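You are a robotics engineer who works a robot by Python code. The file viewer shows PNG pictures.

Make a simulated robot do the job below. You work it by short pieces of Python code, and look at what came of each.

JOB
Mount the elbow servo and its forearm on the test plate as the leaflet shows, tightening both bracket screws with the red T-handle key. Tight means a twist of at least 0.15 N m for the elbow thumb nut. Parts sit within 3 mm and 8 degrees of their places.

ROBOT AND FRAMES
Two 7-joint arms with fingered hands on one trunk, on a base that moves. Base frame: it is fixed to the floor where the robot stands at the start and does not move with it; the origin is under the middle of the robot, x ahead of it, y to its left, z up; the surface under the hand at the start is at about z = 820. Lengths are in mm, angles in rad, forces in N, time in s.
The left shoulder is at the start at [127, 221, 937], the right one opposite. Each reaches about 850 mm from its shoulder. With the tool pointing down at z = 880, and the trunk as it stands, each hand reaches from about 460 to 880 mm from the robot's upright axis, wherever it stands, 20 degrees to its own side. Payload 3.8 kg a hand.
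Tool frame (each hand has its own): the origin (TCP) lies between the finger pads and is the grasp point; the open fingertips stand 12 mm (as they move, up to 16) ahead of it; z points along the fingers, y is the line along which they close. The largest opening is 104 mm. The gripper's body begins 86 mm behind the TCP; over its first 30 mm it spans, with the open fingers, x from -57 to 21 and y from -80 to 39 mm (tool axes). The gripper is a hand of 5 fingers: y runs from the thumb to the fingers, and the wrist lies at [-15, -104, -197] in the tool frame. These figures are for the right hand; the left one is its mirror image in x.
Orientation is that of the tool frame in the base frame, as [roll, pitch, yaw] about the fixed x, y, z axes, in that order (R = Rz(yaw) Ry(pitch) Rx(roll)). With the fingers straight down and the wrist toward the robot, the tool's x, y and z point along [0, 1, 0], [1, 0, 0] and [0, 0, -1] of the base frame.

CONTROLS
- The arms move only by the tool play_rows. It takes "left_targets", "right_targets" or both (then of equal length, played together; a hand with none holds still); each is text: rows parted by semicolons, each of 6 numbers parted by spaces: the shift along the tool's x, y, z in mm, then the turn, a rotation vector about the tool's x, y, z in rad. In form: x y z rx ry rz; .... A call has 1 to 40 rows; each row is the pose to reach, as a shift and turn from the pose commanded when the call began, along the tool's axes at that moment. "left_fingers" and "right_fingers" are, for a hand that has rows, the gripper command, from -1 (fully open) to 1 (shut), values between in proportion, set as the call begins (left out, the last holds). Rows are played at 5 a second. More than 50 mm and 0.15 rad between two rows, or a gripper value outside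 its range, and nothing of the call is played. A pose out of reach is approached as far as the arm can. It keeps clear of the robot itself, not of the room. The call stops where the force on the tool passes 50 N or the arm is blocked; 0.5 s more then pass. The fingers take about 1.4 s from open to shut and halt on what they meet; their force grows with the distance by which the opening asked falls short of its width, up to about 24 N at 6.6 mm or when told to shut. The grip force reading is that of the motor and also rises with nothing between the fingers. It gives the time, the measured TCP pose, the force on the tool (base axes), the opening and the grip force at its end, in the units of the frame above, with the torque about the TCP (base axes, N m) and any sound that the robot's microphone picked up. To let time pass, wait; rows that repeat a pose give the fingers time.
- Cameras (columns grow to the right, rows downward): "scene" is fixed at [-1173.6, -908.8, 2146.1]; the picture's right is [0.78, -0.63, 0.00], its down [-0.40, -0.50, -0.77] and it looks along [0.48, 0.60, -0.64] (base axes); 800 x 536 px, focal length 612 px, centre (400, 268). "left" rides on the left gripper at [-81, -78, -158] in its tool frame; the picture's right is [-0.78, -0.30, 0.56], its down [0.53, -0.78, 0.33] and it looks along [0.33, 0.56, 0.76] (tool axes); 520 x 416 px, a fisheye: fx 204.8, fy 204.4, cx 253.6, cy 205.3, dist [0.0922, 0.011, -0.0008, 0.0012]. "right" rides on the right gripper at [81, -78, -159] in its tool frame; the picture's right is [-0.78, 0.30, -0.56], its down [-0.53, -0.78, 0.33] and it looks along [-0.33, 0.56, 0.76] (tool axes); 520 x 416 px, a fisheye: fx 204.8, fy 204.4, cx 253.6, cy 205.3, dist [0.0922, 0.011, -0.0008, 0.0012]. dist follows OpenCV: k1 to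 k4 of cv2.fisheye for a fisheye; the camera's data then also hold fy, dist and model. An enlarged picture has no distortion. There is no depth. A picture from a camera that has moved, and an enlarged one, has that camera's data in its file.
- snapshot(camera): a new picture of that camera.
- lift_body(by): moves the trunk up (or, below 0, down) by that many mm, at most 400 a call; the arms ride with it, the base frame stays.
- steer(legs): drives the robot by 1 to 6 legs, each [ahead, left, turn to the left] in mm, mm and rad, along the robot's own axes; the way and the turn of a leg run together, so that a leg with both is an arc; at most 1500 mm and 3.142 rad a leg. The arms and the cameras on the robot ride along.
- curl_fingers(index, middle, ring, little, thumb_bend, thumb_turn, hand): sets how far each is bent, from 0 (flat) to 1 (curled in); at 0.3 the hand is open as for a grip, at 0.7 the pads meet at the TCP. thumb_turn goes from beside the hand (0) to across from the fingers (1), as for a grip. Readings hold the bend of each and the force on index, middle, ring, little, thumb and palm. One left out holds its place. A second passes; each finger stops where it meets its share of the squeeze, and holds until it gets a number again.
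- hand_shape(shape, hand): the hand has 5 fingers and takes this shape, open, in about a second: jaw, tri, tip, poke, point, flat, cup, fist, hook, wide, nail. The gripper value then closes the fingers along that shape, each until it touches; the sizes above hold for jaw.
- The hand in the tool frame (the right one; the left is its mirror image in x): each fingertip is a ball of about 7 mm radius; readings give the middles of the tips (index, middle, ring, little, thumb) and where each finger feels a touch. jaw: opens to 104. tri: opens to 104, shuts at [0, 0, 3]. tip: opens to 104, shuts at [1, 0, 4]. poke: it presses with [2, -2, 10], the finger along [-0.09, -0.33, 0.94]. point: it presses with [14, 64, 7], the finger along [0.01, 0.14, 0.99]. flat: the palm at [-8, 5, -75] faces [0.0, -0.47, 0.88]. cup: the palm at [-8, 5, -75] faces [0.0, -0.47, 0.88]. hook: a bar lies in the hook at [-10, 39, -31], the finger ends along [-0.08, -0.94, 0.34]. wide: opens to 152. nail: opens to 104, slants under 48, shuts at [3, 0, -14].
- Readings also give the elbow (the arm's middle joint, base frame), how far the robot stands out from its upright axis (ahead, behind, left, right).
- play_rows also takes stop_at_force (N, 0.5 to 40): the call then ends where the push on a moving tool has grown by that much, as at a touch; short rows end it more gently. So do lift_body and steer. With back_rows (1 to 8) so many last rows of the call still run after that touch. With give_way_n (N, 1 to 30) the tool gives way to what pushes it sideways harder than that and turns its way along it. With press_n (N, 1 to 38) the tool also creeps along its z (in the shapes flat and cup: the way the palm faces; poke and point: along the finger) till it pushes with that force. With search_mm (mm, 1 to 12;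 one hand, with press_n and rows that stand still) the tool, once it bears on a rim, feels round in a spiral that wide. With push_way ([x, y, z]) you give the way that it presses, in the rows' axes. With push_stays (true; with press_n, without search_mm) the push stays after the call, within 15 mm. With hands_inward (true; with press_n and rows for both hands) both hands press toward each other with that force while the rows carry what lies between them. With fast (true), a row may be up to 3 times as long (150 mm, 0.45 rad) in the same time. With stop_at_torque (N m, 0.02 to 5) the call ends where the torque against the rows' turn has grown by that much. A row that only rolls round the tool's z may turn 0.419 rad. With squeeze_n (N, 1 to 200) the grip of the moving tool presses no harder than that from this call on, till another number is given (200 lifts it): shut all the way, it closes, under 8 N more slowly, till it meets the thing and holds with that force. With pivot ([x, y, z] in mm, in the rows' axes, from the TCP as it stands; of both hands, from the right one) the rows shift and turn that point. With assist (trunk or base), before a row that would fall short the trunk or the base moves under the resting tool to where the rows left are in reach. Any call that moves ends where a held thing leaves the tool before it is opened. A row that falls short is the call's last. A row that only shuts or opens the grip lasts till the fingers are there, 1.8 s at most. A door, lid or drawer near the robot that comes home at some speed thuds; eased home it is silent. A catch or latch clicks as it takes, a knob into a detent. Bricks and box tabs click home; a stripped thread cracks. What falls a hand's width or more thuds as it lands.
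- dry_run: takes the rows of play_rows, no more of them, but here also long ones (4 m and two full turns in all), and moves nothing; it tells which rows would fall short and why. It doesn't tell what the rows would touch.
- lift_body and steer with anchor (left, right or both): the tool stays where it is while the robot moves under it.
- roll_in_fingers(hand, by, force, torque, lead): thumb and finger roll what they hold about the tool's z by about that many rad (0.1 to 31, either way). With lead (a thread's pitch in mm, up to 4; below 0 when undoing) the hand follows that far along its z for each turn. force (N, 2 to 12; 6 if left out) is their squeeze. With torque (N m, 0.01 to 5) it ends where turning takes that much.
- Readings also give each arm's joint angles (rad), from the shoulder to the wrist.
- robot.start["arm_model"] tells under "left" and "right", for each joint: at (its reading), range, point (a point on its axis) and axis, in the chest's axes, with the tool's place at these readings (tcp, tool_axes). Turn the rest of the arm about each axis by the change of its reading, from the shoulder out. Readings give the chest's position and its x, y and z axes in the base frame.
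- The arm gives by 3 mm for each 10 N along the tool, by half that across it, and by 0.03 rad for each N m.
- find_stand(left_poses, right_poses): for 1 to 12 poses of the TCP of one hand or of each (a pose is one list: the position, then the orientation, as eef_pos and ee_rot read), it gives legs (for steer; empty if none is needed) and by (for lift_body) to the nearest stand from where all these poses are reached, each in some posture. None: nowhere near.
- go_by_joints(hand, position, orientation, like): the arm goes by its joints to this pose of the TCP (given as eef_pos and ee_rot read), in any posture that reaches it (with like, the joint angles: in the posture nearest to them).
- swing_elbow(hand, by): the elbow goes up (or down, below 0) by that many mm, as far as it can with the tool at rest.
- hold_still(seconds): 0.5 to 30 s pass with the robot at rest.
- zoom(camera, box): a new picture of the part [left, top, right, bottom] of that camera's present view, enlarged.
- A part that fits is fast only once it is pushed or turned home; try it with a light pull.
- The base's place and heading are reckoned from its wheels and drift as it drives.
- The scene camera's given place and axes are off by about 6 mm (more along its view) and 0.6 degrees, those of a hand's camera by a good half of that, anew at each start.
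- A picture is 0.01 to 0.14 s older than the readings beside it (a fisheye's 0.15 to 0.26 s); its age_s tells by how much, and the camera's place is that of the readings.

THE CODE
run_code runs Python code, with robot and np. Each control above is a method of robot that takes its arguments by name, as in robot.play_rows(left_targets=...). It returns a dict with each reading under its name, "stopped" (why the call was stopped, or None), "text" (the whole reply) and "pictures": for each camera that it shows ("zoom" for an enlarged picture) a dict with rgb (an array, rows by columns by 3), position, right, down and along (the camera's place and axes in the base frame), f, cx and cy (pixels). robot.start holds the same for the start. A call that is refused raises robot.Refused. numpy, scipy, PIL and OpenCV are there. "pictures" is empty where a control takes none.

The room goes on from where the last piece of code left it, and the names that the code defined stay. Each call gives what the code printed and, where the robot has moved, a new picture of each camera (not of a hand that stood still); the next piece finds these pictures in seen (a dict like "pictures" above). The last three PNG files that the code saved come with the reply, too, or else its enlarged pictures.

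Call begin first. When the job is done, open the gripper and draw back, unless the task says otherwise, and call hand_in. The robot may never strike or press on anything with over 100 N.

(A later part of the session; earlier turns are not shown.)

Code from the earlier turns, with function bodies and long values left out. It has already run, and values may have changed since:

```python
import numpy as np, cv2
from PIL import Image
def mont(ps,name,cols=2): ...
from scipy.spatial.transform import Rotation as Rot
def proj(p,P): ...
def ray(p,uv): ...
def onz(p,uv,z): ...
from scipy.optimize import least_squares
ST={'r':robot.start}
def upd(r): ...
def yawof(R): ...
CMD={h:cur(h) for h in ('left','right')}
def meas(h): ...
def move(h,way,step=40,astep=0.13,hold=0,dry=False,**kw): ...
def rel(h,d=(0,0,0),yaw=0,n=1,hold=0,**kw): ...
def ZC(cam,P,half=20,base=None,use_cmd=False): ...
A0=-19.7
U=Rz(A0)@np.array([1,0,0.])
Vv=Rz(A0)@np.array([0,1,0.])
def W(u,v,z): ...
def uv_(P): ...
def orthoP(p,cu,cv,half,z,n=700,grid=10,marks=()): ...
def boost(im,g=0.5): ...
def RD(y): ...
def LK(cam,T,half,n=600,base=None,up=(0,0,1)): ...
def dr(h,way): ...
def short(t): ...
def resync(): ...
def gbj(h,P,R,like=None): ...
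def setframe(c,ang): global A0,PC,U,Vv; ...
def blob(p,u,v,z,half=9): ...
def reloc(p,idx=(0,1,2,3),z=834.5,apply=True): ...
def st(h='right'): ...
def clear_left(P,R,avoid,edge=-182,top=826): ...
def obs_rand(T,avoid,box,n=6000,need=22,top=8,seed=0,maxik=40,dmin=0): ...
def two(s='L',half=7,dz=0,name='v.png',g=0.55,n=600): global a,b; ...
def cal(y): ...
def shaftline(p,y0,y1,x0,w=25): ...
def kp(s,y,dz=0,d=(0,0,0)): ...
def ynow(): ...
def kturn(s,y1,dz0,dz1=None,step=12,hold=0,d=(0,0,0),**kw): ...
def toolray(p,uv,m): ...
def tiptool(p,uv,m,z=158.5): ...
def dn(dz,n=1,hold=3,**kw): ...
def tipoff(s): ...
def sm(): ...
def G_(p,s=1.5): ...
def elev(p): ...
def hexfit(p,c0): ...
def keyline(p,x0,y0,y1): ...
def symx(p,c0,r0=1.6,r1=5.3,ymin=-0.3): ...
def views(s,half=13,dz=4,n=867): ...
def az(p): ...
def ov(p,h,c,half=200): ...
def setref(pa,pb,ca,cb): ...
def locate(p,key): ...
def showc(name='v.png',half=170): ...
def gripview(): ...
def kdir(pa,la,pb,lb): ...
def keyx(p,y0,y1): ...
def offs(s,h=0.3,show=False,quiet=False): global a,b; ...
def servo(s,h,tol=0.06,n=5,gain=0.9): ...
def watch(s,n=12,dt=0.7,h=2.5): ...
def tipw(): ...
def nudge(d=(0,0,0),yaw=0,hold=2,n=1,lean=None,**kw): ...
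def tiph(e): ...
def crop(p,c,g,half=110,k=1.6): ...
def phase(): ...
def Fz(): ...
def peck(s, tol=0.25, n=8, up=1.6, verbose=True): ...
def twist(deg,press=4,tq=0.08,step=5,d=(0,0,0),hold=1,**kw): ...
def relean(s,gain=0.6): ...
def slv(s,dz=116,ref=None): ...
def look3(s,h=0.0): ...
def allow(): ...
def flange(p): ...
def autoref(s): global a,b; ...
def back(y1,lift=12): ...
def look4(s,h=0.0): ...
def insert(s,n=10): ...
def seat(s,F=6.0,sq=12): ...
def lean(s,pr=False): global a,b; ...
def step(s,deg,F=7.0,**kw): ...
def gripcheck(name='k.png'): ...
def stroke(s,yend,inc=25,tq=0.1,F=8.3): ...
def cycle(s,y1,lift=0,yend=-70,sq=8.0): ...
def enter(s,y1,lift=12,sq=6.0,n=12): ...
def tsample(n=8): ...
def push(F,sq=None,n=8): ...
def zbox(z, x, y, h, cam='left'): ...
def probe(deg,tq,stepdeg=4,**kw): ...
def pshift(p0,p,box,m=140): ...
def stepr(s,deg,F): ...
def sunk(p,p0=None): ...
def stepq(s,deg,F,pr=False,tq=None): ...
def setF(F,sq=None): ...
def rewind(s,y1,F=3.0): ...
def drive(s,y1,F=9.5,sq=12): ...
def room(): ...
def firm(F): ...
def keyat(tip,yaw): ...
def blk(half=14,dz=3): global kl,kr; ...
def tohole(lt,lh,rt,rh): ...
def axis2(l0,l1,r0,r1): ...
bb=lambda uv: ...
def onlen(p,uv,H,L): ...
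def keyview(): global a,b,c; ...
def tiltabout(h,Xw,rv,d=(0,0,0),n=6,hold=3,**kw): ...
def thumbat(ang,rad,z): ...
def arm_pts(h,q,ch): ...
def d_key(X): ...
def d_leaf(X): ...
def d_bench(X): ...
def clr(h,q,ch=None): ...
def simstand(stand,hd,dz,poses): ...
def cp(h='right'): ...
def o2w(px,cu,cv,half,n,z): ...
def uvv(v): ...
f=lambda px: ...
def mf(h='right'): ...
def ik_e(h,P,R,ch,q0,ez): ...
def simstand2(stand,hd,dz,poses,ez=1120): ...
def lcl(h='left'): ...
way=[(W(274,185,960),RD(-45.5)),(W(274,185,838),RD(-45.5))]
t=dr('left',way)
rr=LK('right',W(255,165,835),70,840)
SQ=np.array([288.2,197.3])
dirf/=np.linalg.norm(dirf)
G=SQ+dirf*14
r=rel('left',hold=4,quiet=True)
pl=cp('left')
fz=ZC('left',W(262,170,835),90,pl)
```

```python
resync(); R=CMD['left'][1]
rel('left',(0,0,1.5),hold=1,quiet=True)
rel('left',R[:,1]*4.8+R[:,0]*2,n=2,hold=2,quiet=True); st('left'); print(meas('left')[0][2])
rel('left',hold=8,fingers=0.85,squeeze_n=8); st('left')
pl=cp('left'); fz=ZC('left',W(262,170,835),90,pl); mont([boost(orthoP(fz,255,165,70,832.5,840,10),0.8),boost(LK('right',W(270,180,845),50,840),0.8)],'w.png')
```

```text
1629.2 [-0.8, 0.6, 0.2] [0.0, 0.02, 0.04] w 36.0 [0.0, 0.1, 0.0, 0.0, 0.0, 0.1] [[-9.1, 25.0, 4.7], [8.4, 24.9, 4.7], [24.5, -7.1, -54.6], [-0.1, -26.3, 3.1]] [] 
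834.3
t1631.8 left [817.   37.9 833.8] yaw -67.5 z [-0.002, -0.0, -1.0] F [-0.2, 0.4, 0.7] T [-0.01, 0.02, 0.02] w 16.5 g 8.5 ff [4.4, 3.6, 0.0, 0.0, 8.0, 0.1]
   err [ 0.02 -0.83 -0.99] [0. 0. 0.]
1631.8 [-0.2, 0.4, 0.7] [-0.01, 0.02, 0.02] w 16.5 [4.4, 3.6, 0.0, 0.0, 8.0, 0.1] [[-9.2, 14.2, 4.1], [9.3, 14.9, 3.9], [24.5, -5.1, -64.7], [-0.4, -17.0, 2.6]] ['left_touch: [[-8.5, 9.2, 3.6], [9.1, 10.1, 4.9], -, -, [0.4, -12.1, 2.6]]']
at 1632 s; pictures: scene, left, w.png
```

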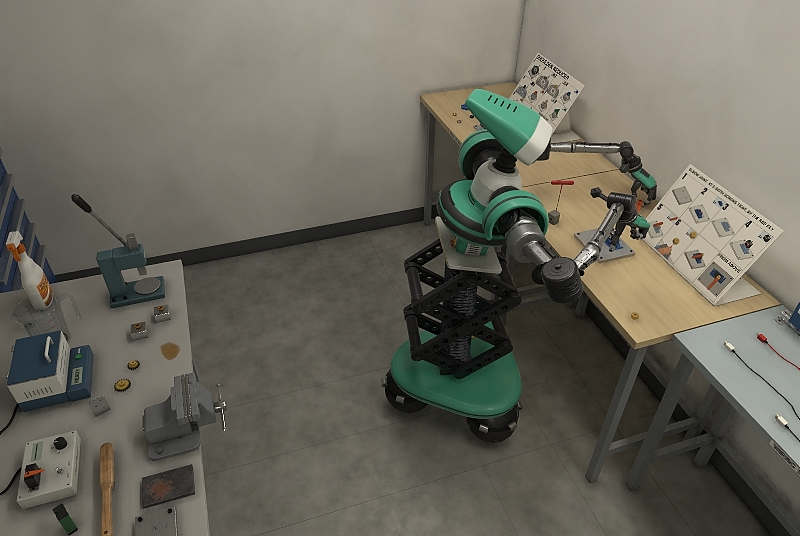

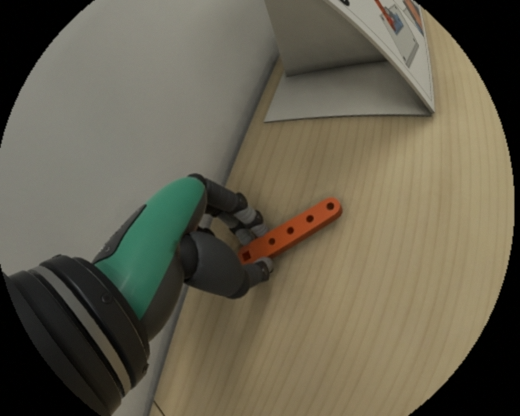

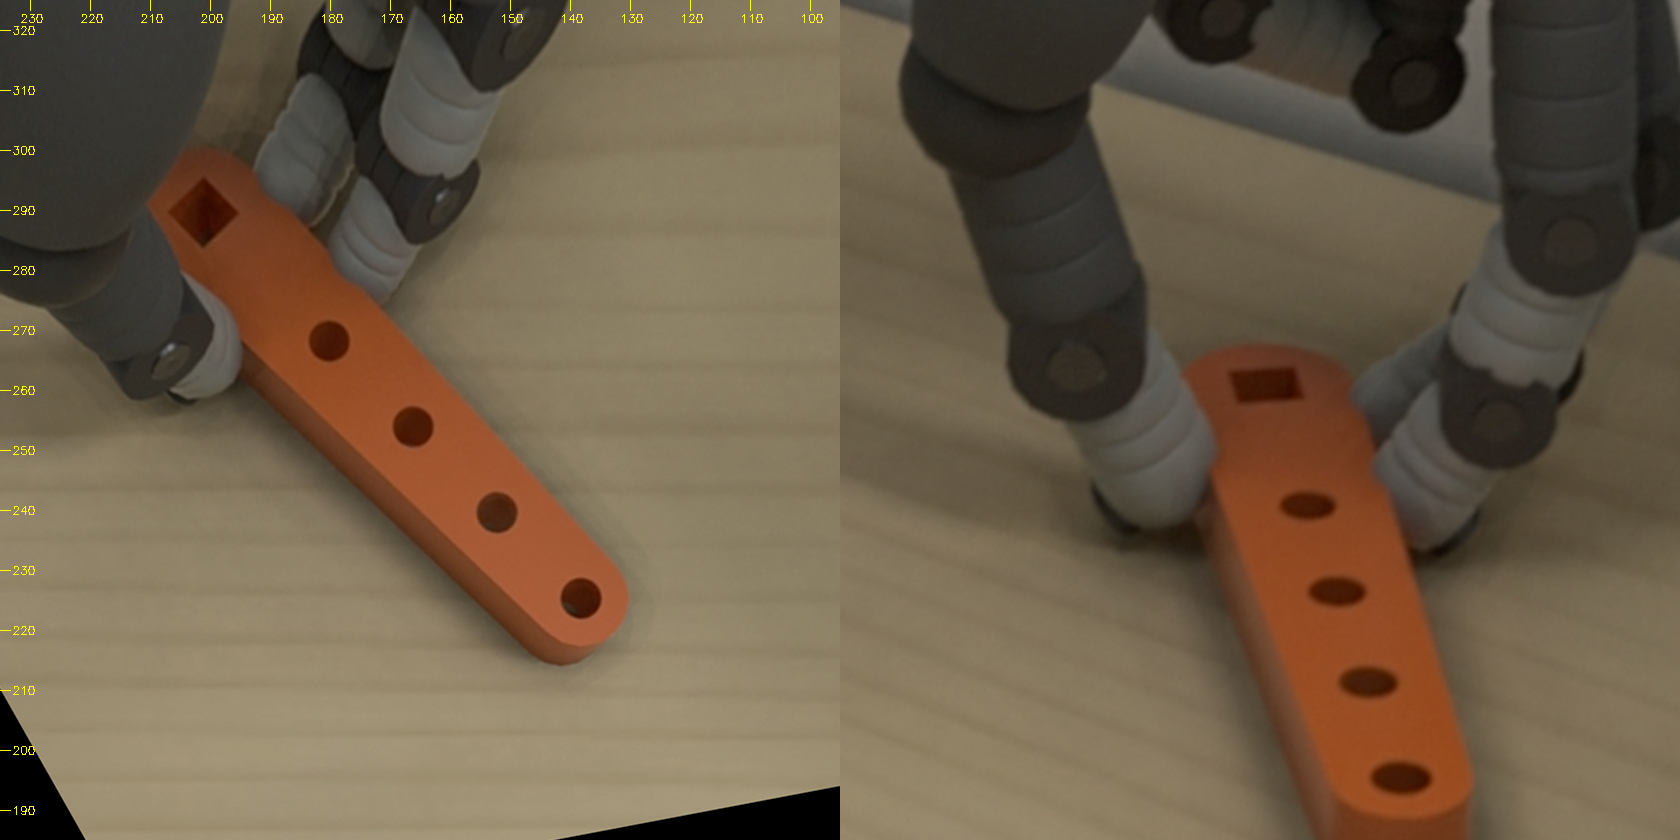

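```python
def inhand(n=840,half=60):
    # ortho view of the forearm's top in the left tool frame
    p=cp('left'); P,R=meas('left'); X=P+R@np.array([-25,0,1.5]); z=ZC('left',X,90,p)
    s_=2*half/n; jj,ii=np.meshgrid(np.arange(n),np.arange(n//2)); Q=P+((-25-half+(jj+.5)*s_)[...,None]*R[:,0]+(-half/2+(ii+.5)*s_)[...,None]*R[:,1]+1.5*R[:,2])
    uv=proj(z,Q).astype(np.float32); return cv2.remap(z['rgb'],uv[...,0],uv[...,1],cv2.INTER_CUBIC)
i0=inhand()
rel('left',(0,0,24),n=4,hold=1,quiet=True); st('left')
rel('left',(0,0,96),n=5,hold=3,quiet=True); st('left'); lcl()
r=upd(robot.swing_elbow(hand='left',by=70)); resync(); lcl(); st('left')
i1=inhand(); Image.fromarray(np.hstack([boost(np.vstack([i0,i1]),0.8),boost(LK('right',meas('left')[0]-CMD['left'][1][:,0]*25,70,840),0.8)])).save('w.png')
```

```text
1636.0 [-0.3, -0.6, -0.6] [0.02, 0.02, 0.0] w 16.5 [4.1, 4.0, 0.0, 0.0, 8.1, 0.0] [[-9.1, 12.8, 3.8], [9.3, 14.9, 3.9], [24.6, -4.6, -66.2], [0.4, -16.5, 3.7]] ['left_touch: [[-8.7, 9.3, 3.3], [9.4, 10.3, 3.8], -, -, [0.9, -11.8, 2.6]]'] 
1637.7 [0.2, -0.5, 0.5] [-0.01, 0.03, 0.01] w 14.7 [4.0, 3.3, 0.0, 0.0, 7.3, 0.0] [[-9.1, 12.8, 3.8], [8.7, 13.4, 3.9], [24.6, -4.6, -66.2], [0.5, -17.8, 3.3]] ['left_touch: [[-9.8, 7.5, 4.1], [9.0, 9.1, 4.0], -, -, [1.2, -11.5, 3.1]]'] 
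  tcp [284.6 184.8 953.1] yaw -45.4 elbow [ -69.  401. 1069.] clear key/leaflet/bench [102, 120, 119] [ 1.69  0.6  -1.13  0.95  1.46 -1.22 -0.29]
  tcp [284.7 184.6 953.3] yaw -45.4 elbow [ -77.  408. 1135.] clear key/leaflet/bench [129, 120, 119] [ 2.01  0.62 -1.8   0.95  1.97 -0.98 -0.33]
1639.2 [0.3, -0.7, -0.1] [-0.01, 0.04, 0.0] w 16.5 [4.5, 3.5, 0.0, 0.0, 7.9, 0.0] [[-9.1, 12.8, 3.8], [8.7, 13.4, 3.9], [24.6, -4.6, -66.2], [-0.4, -17.8, 2.9]] ['left_touch: [[-9.0, 8.9, 3.5], [9.3, 9.0, 3.0], -, -, [-0.7, -12.1, 3.0]]']
at 1640 s; pictures: scene, left, w.png
```

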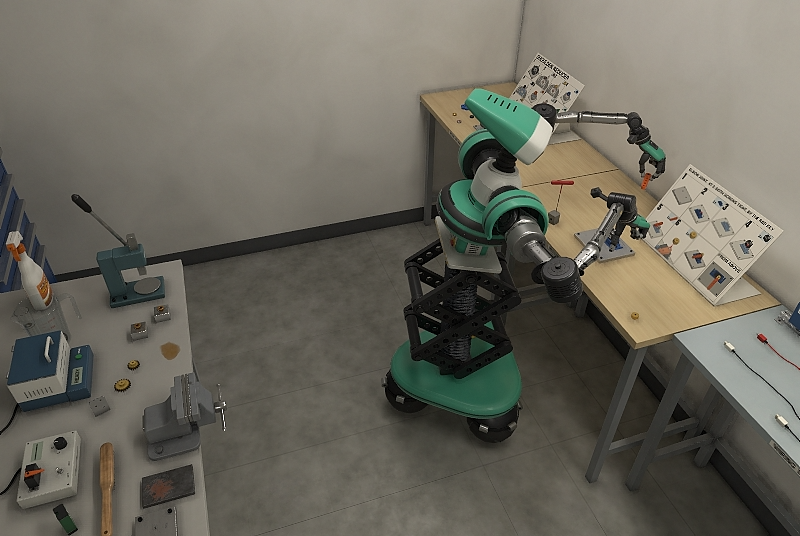

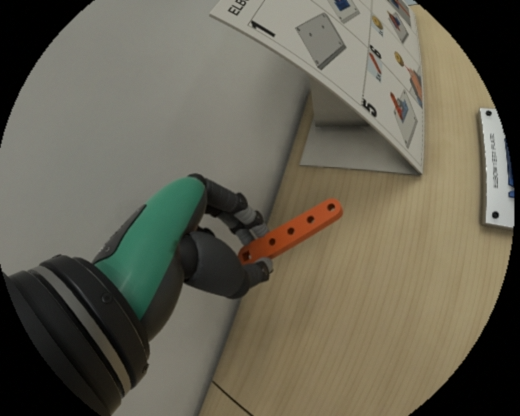

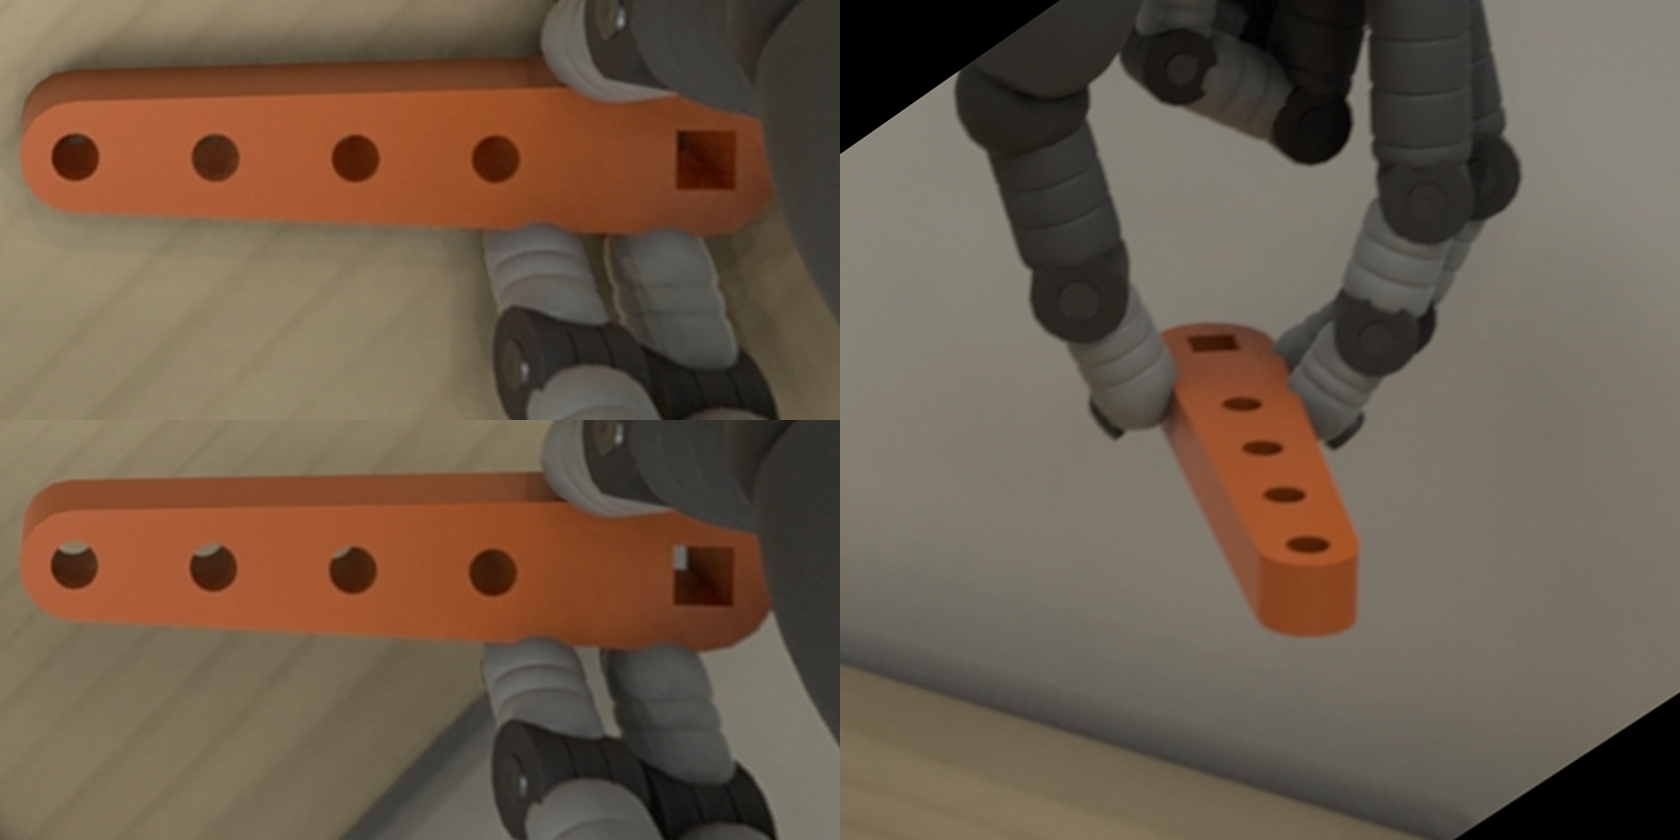

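```python
way=[(W(130,150,953),RD(-68))]; way2=[(W(5,-15,940),RD(-90))]; t=dr('left',way+way2); print(t)
if t.startswith('every'):
    move('left',way,step=25,astep=0.07); lcl()
    if clr('left',np.array(ST['r']['left_joint angles']))[0]>60:
        move('left',way2,step=25,astep=0.07,hold=4); lcl(); st('left')
a=LK('left',W(15,-13,905),55,840); b=LK('right',W(10,-13,905),55,840); mont([boost(a,0.8),boost(b,0.7)],'w.png')
```

```text
every row is in reach
t1643.7 left [659.2  64.7 951.4] yaw -90.6 z [0.003, -0.004, -1.0] F [-0.7, -0.6, -0.8] T [0.0, -0.05, 0.0] w 16.3 g 7.8 ff [4.1, 3.4, 0.0, 0.1, 7.6, 0.0]
   err [-2.55  1.28 -1.6 ] [-3.6 -3.  -8.1]
  tcp [127.2 150.2 951.4] yaw -68.5 elbow [-126.  491. 1142.] clear key/leaflet/bench [111, 112, 118] [ 2.14  0.95 -1.83  1.66  1.99 -0.96 -0.37]
t1646.5 left [483.9 -42.9 940.6] yaw -111.9 z [0.005, -0.0, -1.0] F [0.1, -0.2, -0.6] T [-0.04, 0.02, 0.01] w 16.3 g 8.3 ff [4.0, 3.6, 0.0, 0.0, 7.5, 0.0]
   err [ 0.06 -0.51  0.6 ] [-0.4 -5.2  3.9]
  tcp [  5.2 -15.4 940.6] yaw -89.8 elbow [ -82.  400. 1158.] clear key/leaflet/bench [98, 154, 105] [ 2.13  0.61 -1.79  1.79  2.   -0.86 -0.29]
1646.5 [0.1, -0.2, -0.6] [-0.04, 0.02, 0.01] w 16.3 [4.0, 3.6, 0.0, 0.0, 7.5, 0.0] [[-9.1, 12.8, 3.8], [8.7, 13.4, 3.9], [24.6, -4.6, -66.2], [-0.4, -17.8, 2.9]] ['left_touch: [[-9.3, 8.7, 3.7], [9.5, 9.0, 4.3], -, -, [-0.1, -11.5, 2.7]]']
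at 1647 s; pictures: scene, left, w.png
```

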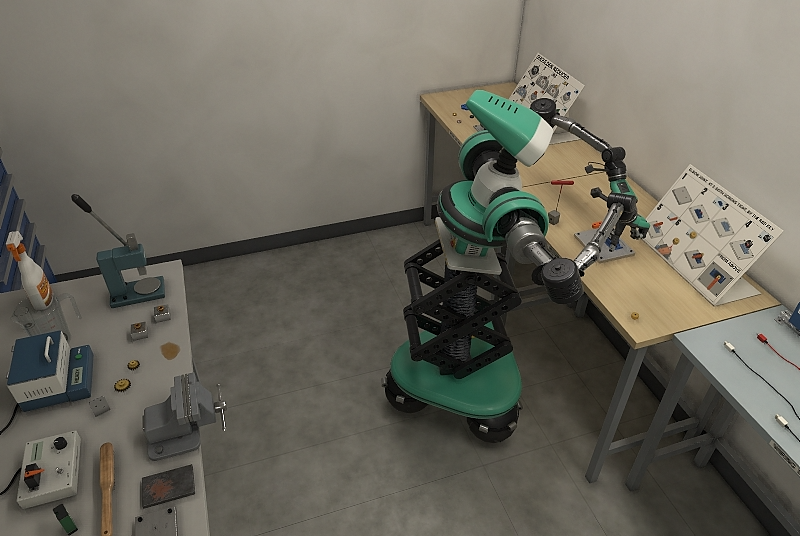

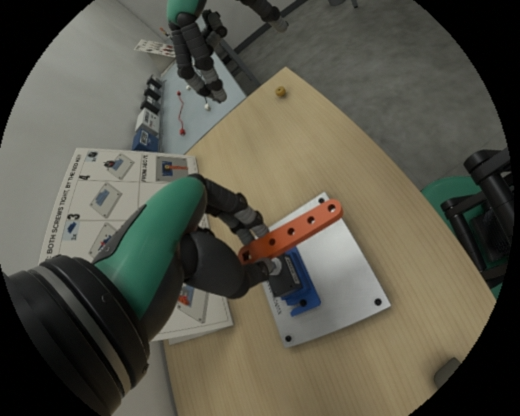

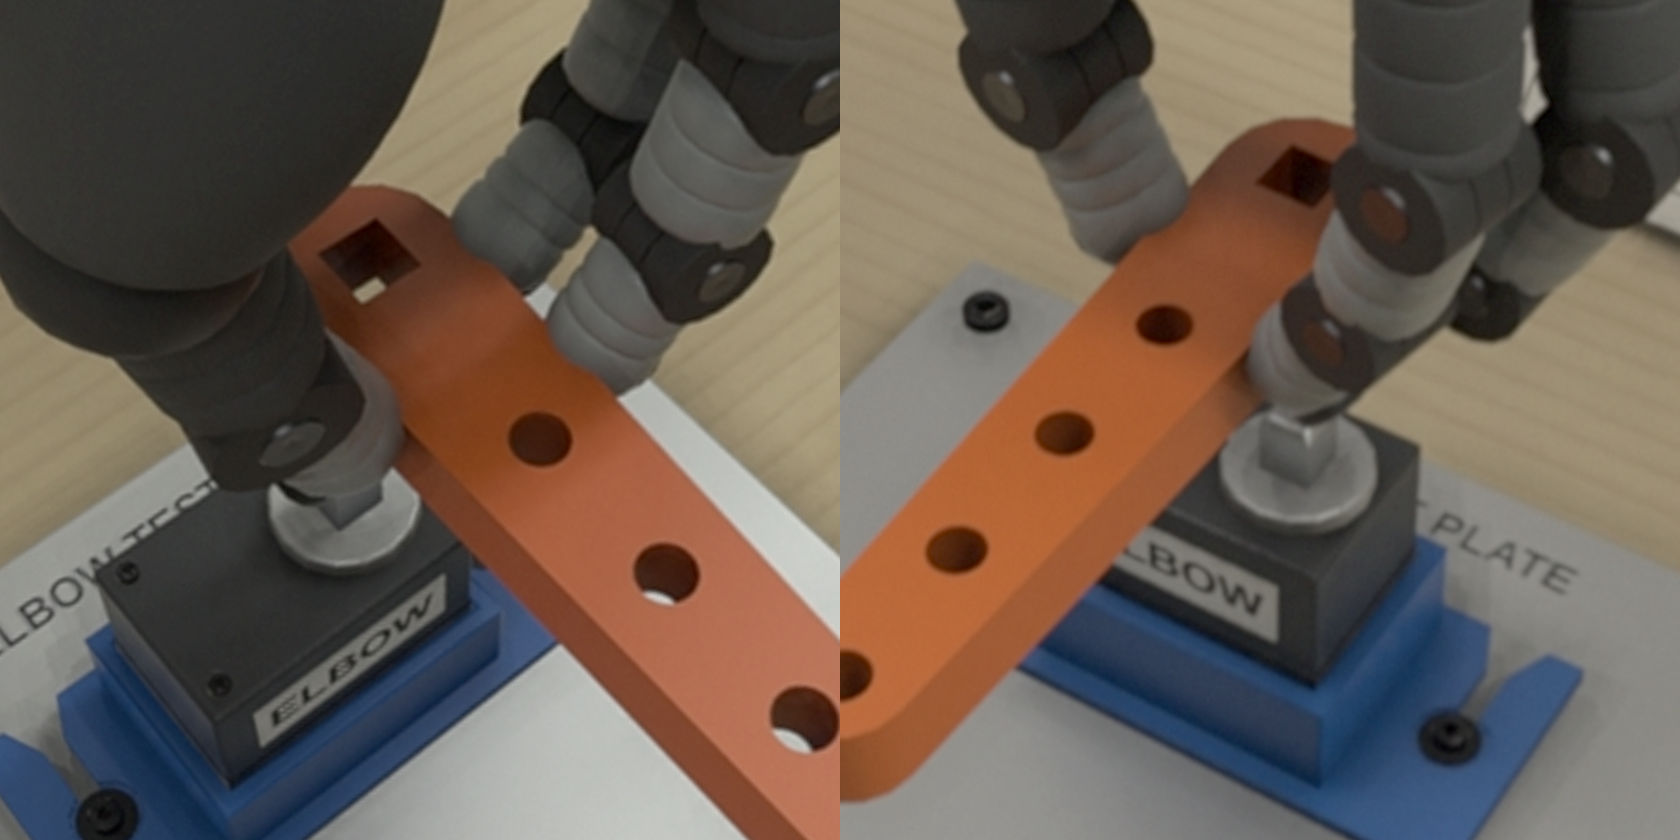

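```python
def T2(l,r_,pa=None,pb=None):
    pa=pa or a; pb=pb or b; n=pb['rgb'].shape[1]
    obs=[(pa,l),(pb,(r_[0]-n,r_[1]))]; A=np.zeros((3,3)); bb_=np.zeros(3)
    for p,uv in obs:
        d=ray(p,uv); M=np.eye(3)-np.outer(d,d); A+=M; bb_+=M@p['position']
    X=np.linalg.solve(A,bb_); gap=np.cross(ray(*obs[0]),ray(*obs[1])); gap=(pa['position']-pb['position'])@gap/np.linalg.norm(gap)
    print(uv_(X).round(2),'gap %.2f'%gap); return uv_(X)
h0=T2((369,262),(1297,178)); h1=T2((540,439),(1165,325)); h2=T2((667,574),(1064,434)); h3=T2((804,719),(957,550)); dc=T2((344,500),(1298.5,462))
print('hole->disc',dc-h0,'dir',np.degrees(np.arctan2(*(h0-h3)[[1,0]])),'pitch',np.degrees((h0-h3)[2]/70))
c1=T2((467,528),(1316,578)); print(uv_(onz(a,(216,712),c1[2])),uv_(onz(a,(467,528),c1[2])))
```

```text
[ 21.74 -10.51 936.01] gap -2.11
[ -8.74 -10.29 935.58] gap -2.48
[-29.48  -9.82 935.3 ] gap -2.57
[-49.88  -9.39 935.  ] gap -2.59
[ 26.79  -7.79 876.3 ] gap -3.38
hole->disc [  5.05   2.72 -59.7 ] dir -0.8956253475218054 pitch 0.8282423765909311
[ 12.57 -19.67 873.04] gap -2.31
[ 11.34  26.31 873.04] [ 11.42 -19.08 873.04]
at 1647 s; pictures: none, as the robot has not moved
```

```python
P,R=CMD['left']; Hh=P+R@np.array([15.6,-2,7])
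rv=np.array([0,0,np.radians(0.9)])+Vv*np.radians(0.8)
print('tip rise',(Rot.from_rotvec(rv).as_matrix()@(-U*90))[2])
tiltabout('left',Hh,rv,U*5.05+Vv*2.7+np.array([0,0,-21]),n=5,hold=4); st('left')
a=LK('left',W(22,-8,895),40,840); b=LK('right',W(20,-11,900),40,840); mont([boost(a,0.8),boost(b,0.7)],'w.png')
```

```text
tip rise 1.2565445550402676
t1650.9 left [488.9 -40.3 919.2] yaw -111.4 z [-0.011, 0.009, -1.0] F [0.1, 0.1, -0.1] T [0.02, 0.0, -0.02] w 16.3 g 8.4 ff [4.0, 3.6, 0.0, 0.0, 7.6, 0.1]
   err [-0.68  1.92 -0.2 ] [ 4.3 -0.  -5. ]
1650.9 [0.1, 0.1, -0.1] [0.02, 0.0, -0.02] w 16.3 [4.0, 3.6, 0.0, 0.0, 7.6, 0.1] [[-9.1, 12.8, 3.8], [8.7, 13.4, 3.9], [24.6, -4.6, -66.2], [-0.4, -17.8, 2.9]] ['left_touch: [[-8.5, 8.5, 3.8], [9.6, 8.8, 4.5], -, -, [-0.4, -12.6, 2.8]]']
at 1652 s; pictures: scene, left, w.png
```

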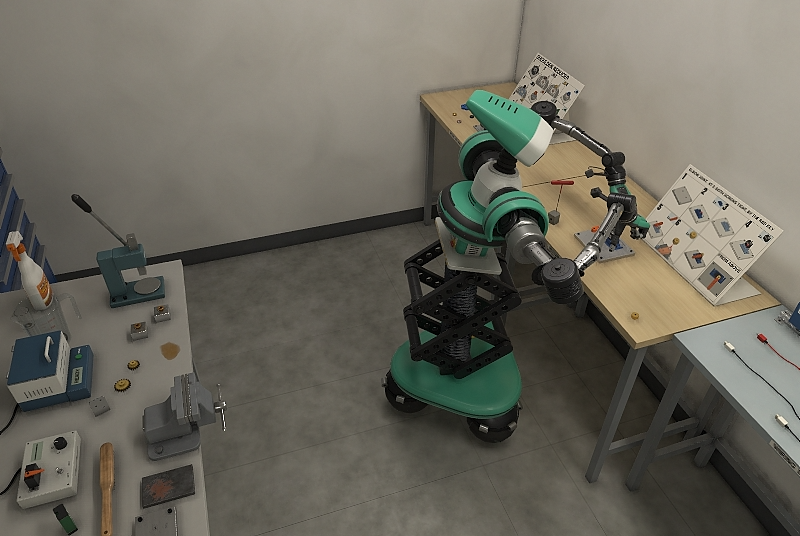

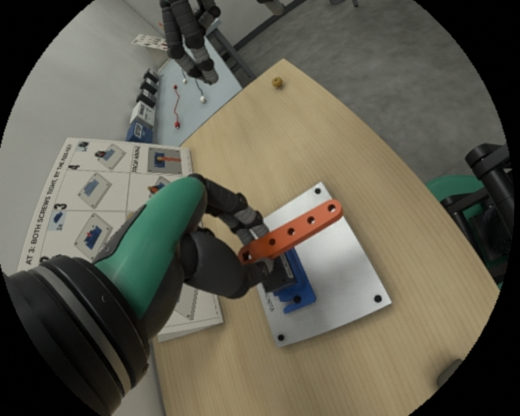

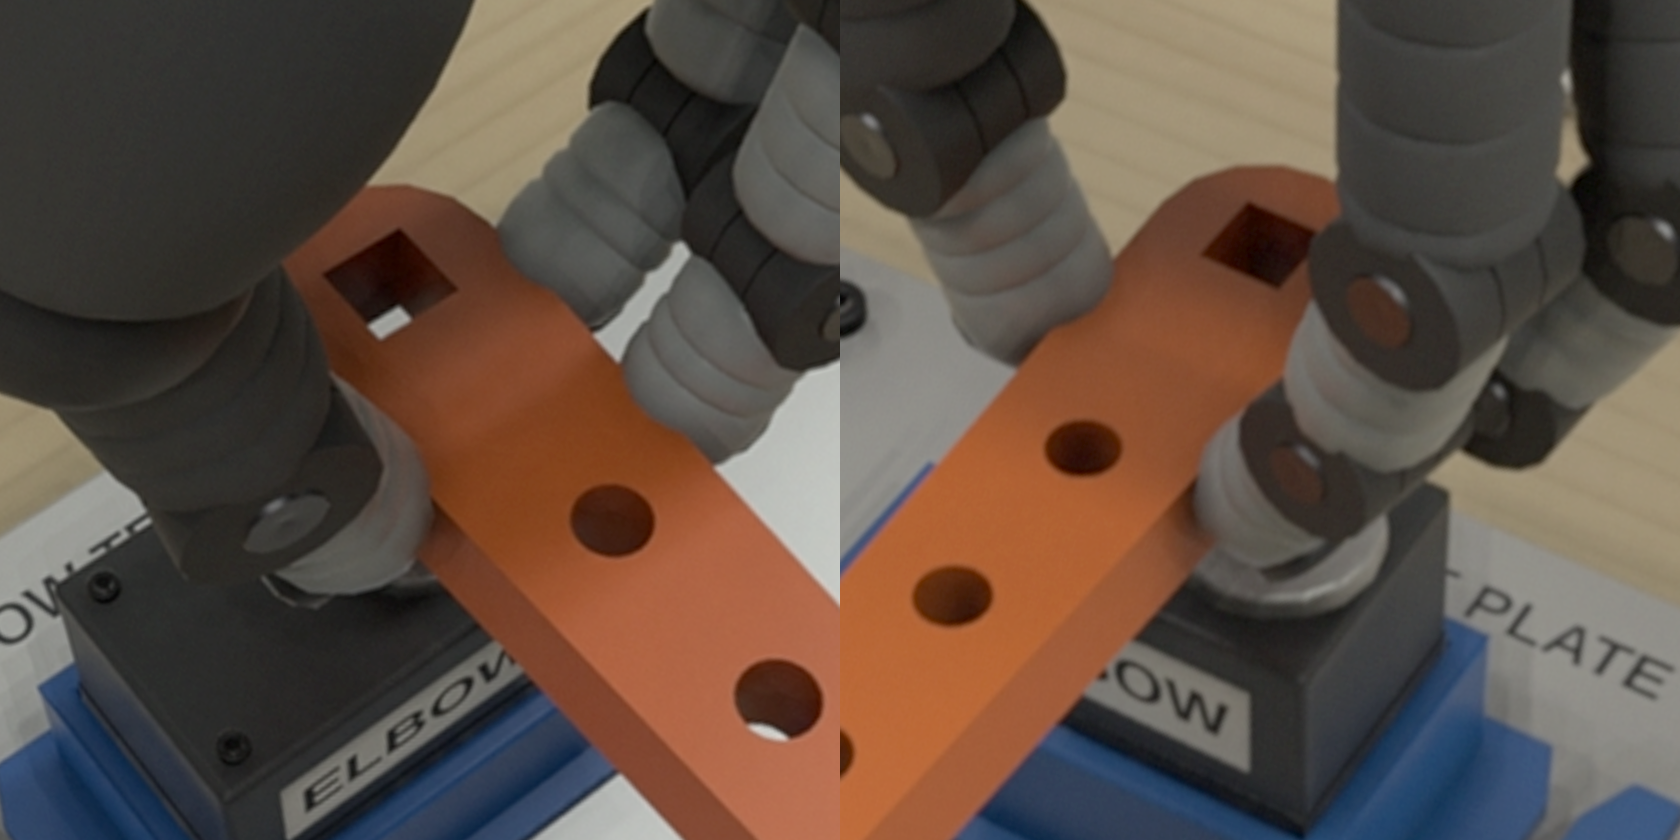

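```python
SM={'s1':(10.95,30.05,0.2),'s2':(-10.95,30.05,0.2),'BL':(14.5,33.65,0),'FL':(-14.5,33.65,0),'BR':(14.5,-11.3,0),'FR':(-14.5,-11.3,0),'disc':(0,0,2.7)}
def fitfore(views):
    # views: (pic, servo picks, forearm picks {dist: uv})
    def f(x):
        r=[]; Rf=Rot.from_rotvec(np.array([0,0,x[3]])+Vv*x[4]).as_matrix()
        for j,(p,sp,fp) in enumerate(views):
            O=W(23,-10,878)+x[5+3*j:8+3*j]; r.append(x[5+3*j:8+3*j]*0.02)
            for k,uv in sp.items(): m=SM[k]; r.append(np.cross(O+U*m[0]+Vv*m[1]+[0,0,m[2]]-p['position'],ray(p,uv)))
            for dd,uv in fp.items(): r.append(np.cross(O+U*x[0]+Vv*x[1]+[0,0,x[2]]+Rf@(-U*dd)-p['position'],ray(p,uv)))
        r.append([x[4]*10]); return np.concatenate(r)
    x0=np.zeros(5+3*len(views)); x0[2]=35; s_=least_squares(f,x0)
    print('hole rel shaft u %.2f v %.2f z %.2f yaw %.2f pitch %.2f'%(*s_.x[:3],*np.degrees(s_.x[3:5])),'rms %.2f'%np.sqrt(np.mean(s_.fun**2)),s_.x[5:].round(1)); return s_.x
R_=lambda x,y:(x-840,y)
x=fitfore([(a,{'s1':(105,586),'s2':(234,748),'BL':(58,570)},{0:(390.5,284),30:(612.5,521),50:(778.5,700)}),
 (b,{'BR':R_(1448,489),'FR':R_(1306,661),'disc':R_(1278.7,532)},{0:R_(1262,244.5),30:R_(1083,448),50:R_(952.5,596)})])
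```

```text
hole rel shaft u -0.06 v 2.42 z 39.29 yaw -0.66 pitch -0.66 rms 0.35 [ 0.7  1.8  0.9  3.5 -0.9 -1.8]
at 1652 s; pictures: none, as the robot has not moved
```

```python
P,R=CMD['left']; Hh=P+R@np.array([15.6,-2,7])
tiltabout('left',Hh,np.array([0,0,np.radians(0.5)]),-Vv*2.3,n=1,hold=3,quiet=True)
r=rel('left',(0,0,-13),n=13,hold=3,stop_at_force=1.5); st('left')
a=LK('left',W(18,-6,888),40,840); b=LK('right',W(16,-11,890),40,840); mont([boost(a,0.8),boost(b,0.7)],'w.png')
```

```text
t1657.8 left [487.8 -43.  906.3] yaw -111.0 z [-0.011, 0.011, -1.0] F [0.2, -0.6, 0.9] T [0.01, -0.02, 0.0] w 16.3 g 7.5 ff [3.9, 3.5, 0.0, 0.0, 7.5, 0.1]
   err [-0.89  1.48 -0.1 ] [ 6.1 -0.7 -6.8]
1657.8 [0.2, -0.6, 0.9] [0.01, -0.02, 0.0] w 16.3 [3.9, 3.5, 0.0, 0.0, 7.5, 0.1] [[-9.1, 12.8, 3.8], [8.7, 13.4, 3.9], [24.6, -4.6, -66.2], [-0.4, -17.8, 2.9]] ['left_touch: [[-9.4, 8.5, 3.8], [9.2, 9.5, 3.9], -, -, [0.6, -12.9, 3.3]]']
at 1658 s; pictures: scene, left, w.png
```

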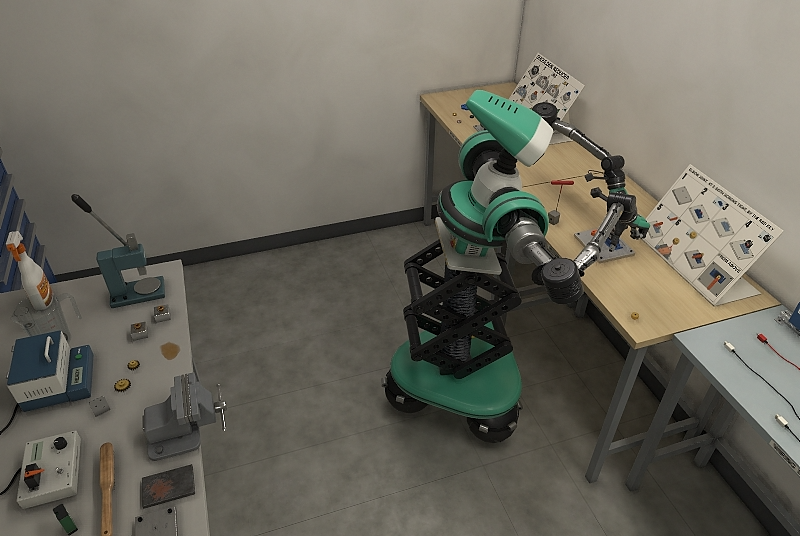

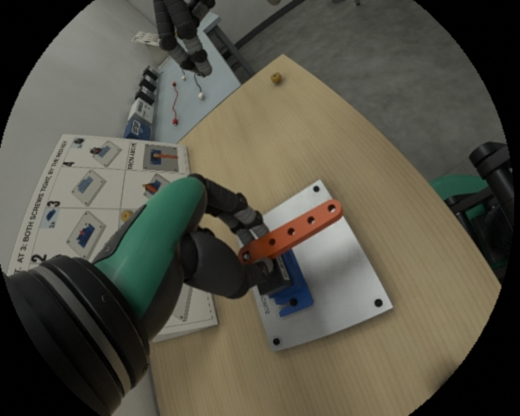

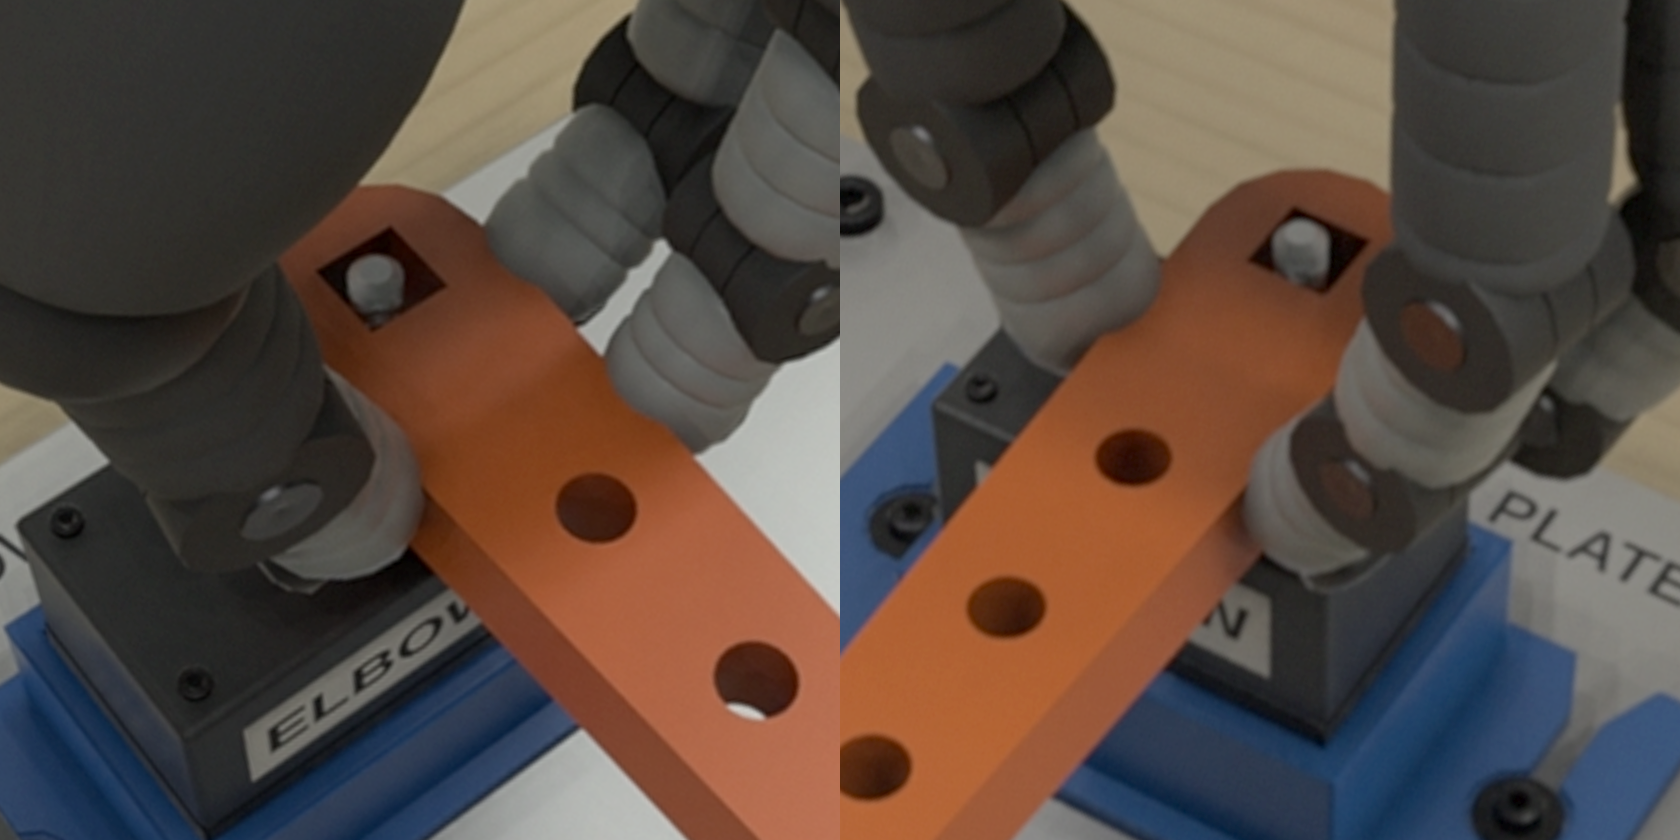

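```python
rel('left',Vv*0.9,hold=2,quiet=True)
r=rel('left',(0,0,-8),n=8,hold=2,stop_at_force=2.5); st('left')
a=LK('left',W(18,-6,884),40,840); b=LK('right',W(16,-11,886),40,840); mont([boost(a,0.8),boost(b,0.7)],'w.png')
```

```text
STOPPED: stopped in row 5 (left hand): the force on the tool changed by as much as was asked; the commanded pose now lies on the row's line, as far along as the tool got
t1662.6 left [488.7 -43.  902.5] yaw -111.0 z [-0.011, 0.009, -1.0] F [-0.3, -0.7, -1.2] T [0.0, -0.01, -0.01] w 16.7 g 7.8 ff [4.1, 4.4, 0.0, 0.0, 7.8, 0.0]
   err [-0.32  0.65  4.1 ] [ 4.3  0.  -6.8]
    ["stopped in row 5 (left hand): the force on the tool changed by as much as was asked; the commanded pose now lies on the row's line, as far along as the tool got"]
1662.6 [-0.3, -0.7, -1.2] [0.0, -0.01, -0.01] w 16.7 [4.1, 4.4, 0.0, 0.0, 7.8, 0.0] [[-9.1, 12.8, 3.8], [8.0, 13.5, 2.8], [24.6, -4.6, -66.2], [-0.4, -17.8, 2.9]] ['left_touch: [[-8.4, 9.0, 3.8], [7.6, 9.2, 2.8], -, -, [0.2, -11.4, 2.8]]']
at 1663 s; pictures: scene, left, w.png
```

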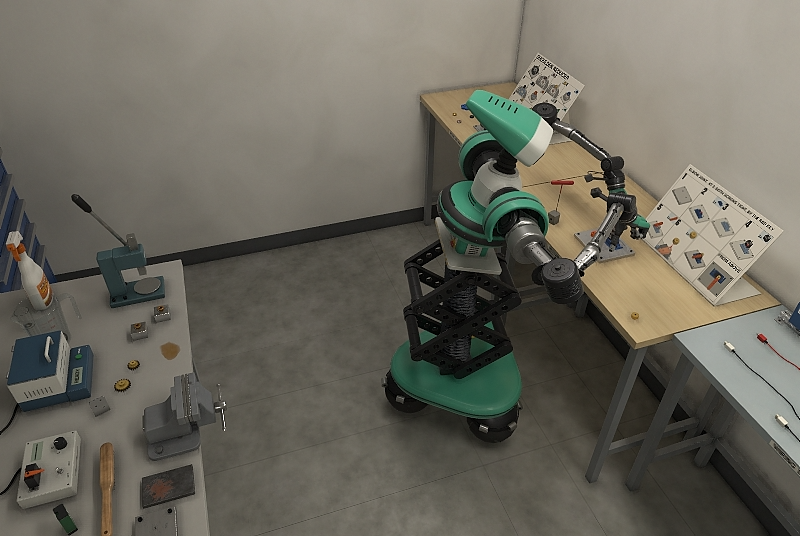

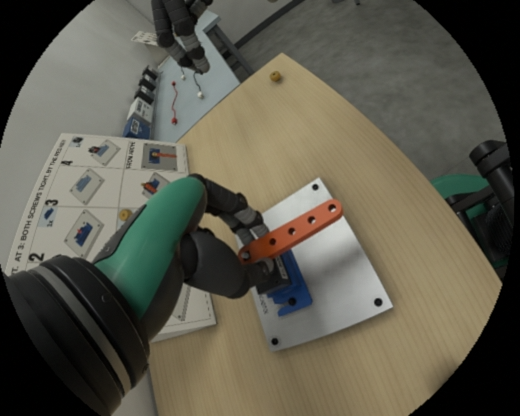

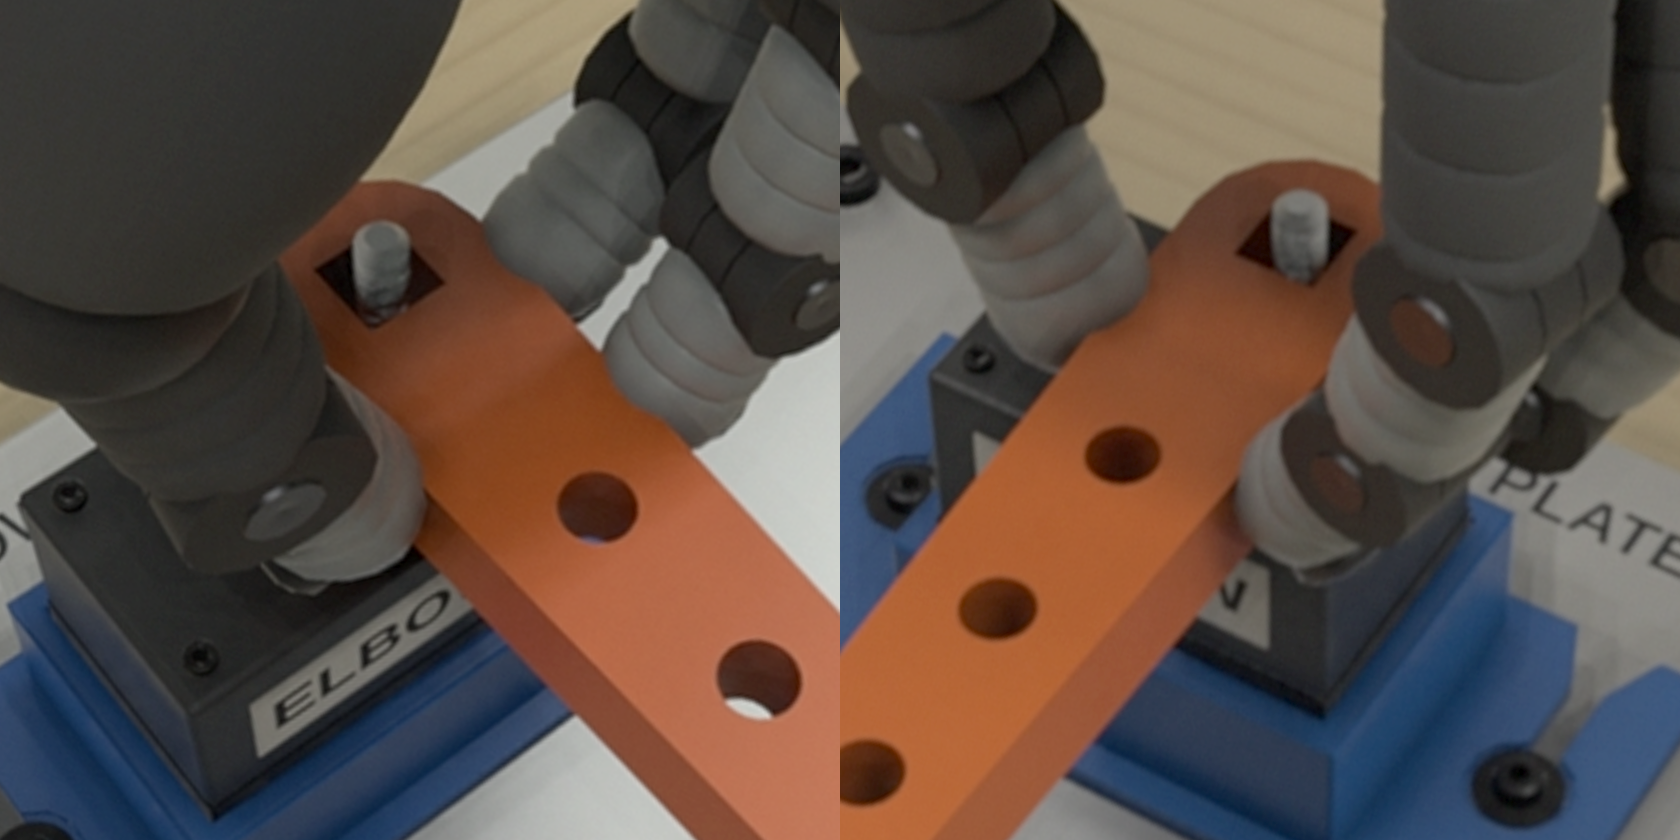

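```python
x=fitfore([(a,{'s1':(69,496),'s2':(200,658),'BL':(21,497)},{0:(379.5,276),30:(597.5,507.5),50:(759,680)}),
 (b,{'s2':R_(978,359),'FL':R_(931,372)},{0:R_(1298,242),30:R_(1123,455),50:R_(998,608),70:R_(866,772)})])
print(uv_(onz(a,(248,724),870.)),uv_(onz(a,(440,577),870.)))
print(uv_(onz(b,R_(1091,677),862.)),uv_(onz(b,R_(1334,783),862.)))
for i in range(4):
    r=rel('left',(0,0,-1),hold=3,quiet=True); print(meas('left')[0][2].round(1),mf('left'),r['left_wrist_torque'],r['left_finger forces'],r.get('heard'))
    if mf('left')[2]>2.2: break
a=LK('left',W(18,-6,884),40,840); b=LK('right',W(16,-11,886),40,840); mont([boost(a,0.8),boost(b,0.7)],'w.png')
```

```text
hole rel shaft u -0.15 v 0.39 z 23.20 yaw 0.27 pitch -1.22 rms 0.11 [ 2.1  3.  -0.5 -1.1 -1.3  3.5]
[  8.04  22.24 870.  ] [  9.29  -1.79 870.  ]
[ -3.02  -3.3  862.  ] [ -1.76 -30.12 862.  ]
902.6 [-0.97, 0.08, -0.69] [-0.03, 0.01, -0.03] [4.2, 3.4, 0.0, 0.0, 7.6, 0.1] None
902.3 [-0.72, 0.34, -0.15] [0.02, -0.02, -0.01] [4.6, 3.0, 0.0, 0.0, 7.6, 0.1] None
899.6 [-0.03, 0.27, -0.26] [0.0, -0.03, 0.0] [4.1, 3.3, 0.1, 0.1, 7.6, 0.0] None
899.1 [0.17, -0.05, -0.32] [-0.03, -0.03, 0.02] [4.5, 3.2, 0.1, 0.0, 7.4, 0.1] None
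at 1669 s; pictures: scene, left, w.png
```

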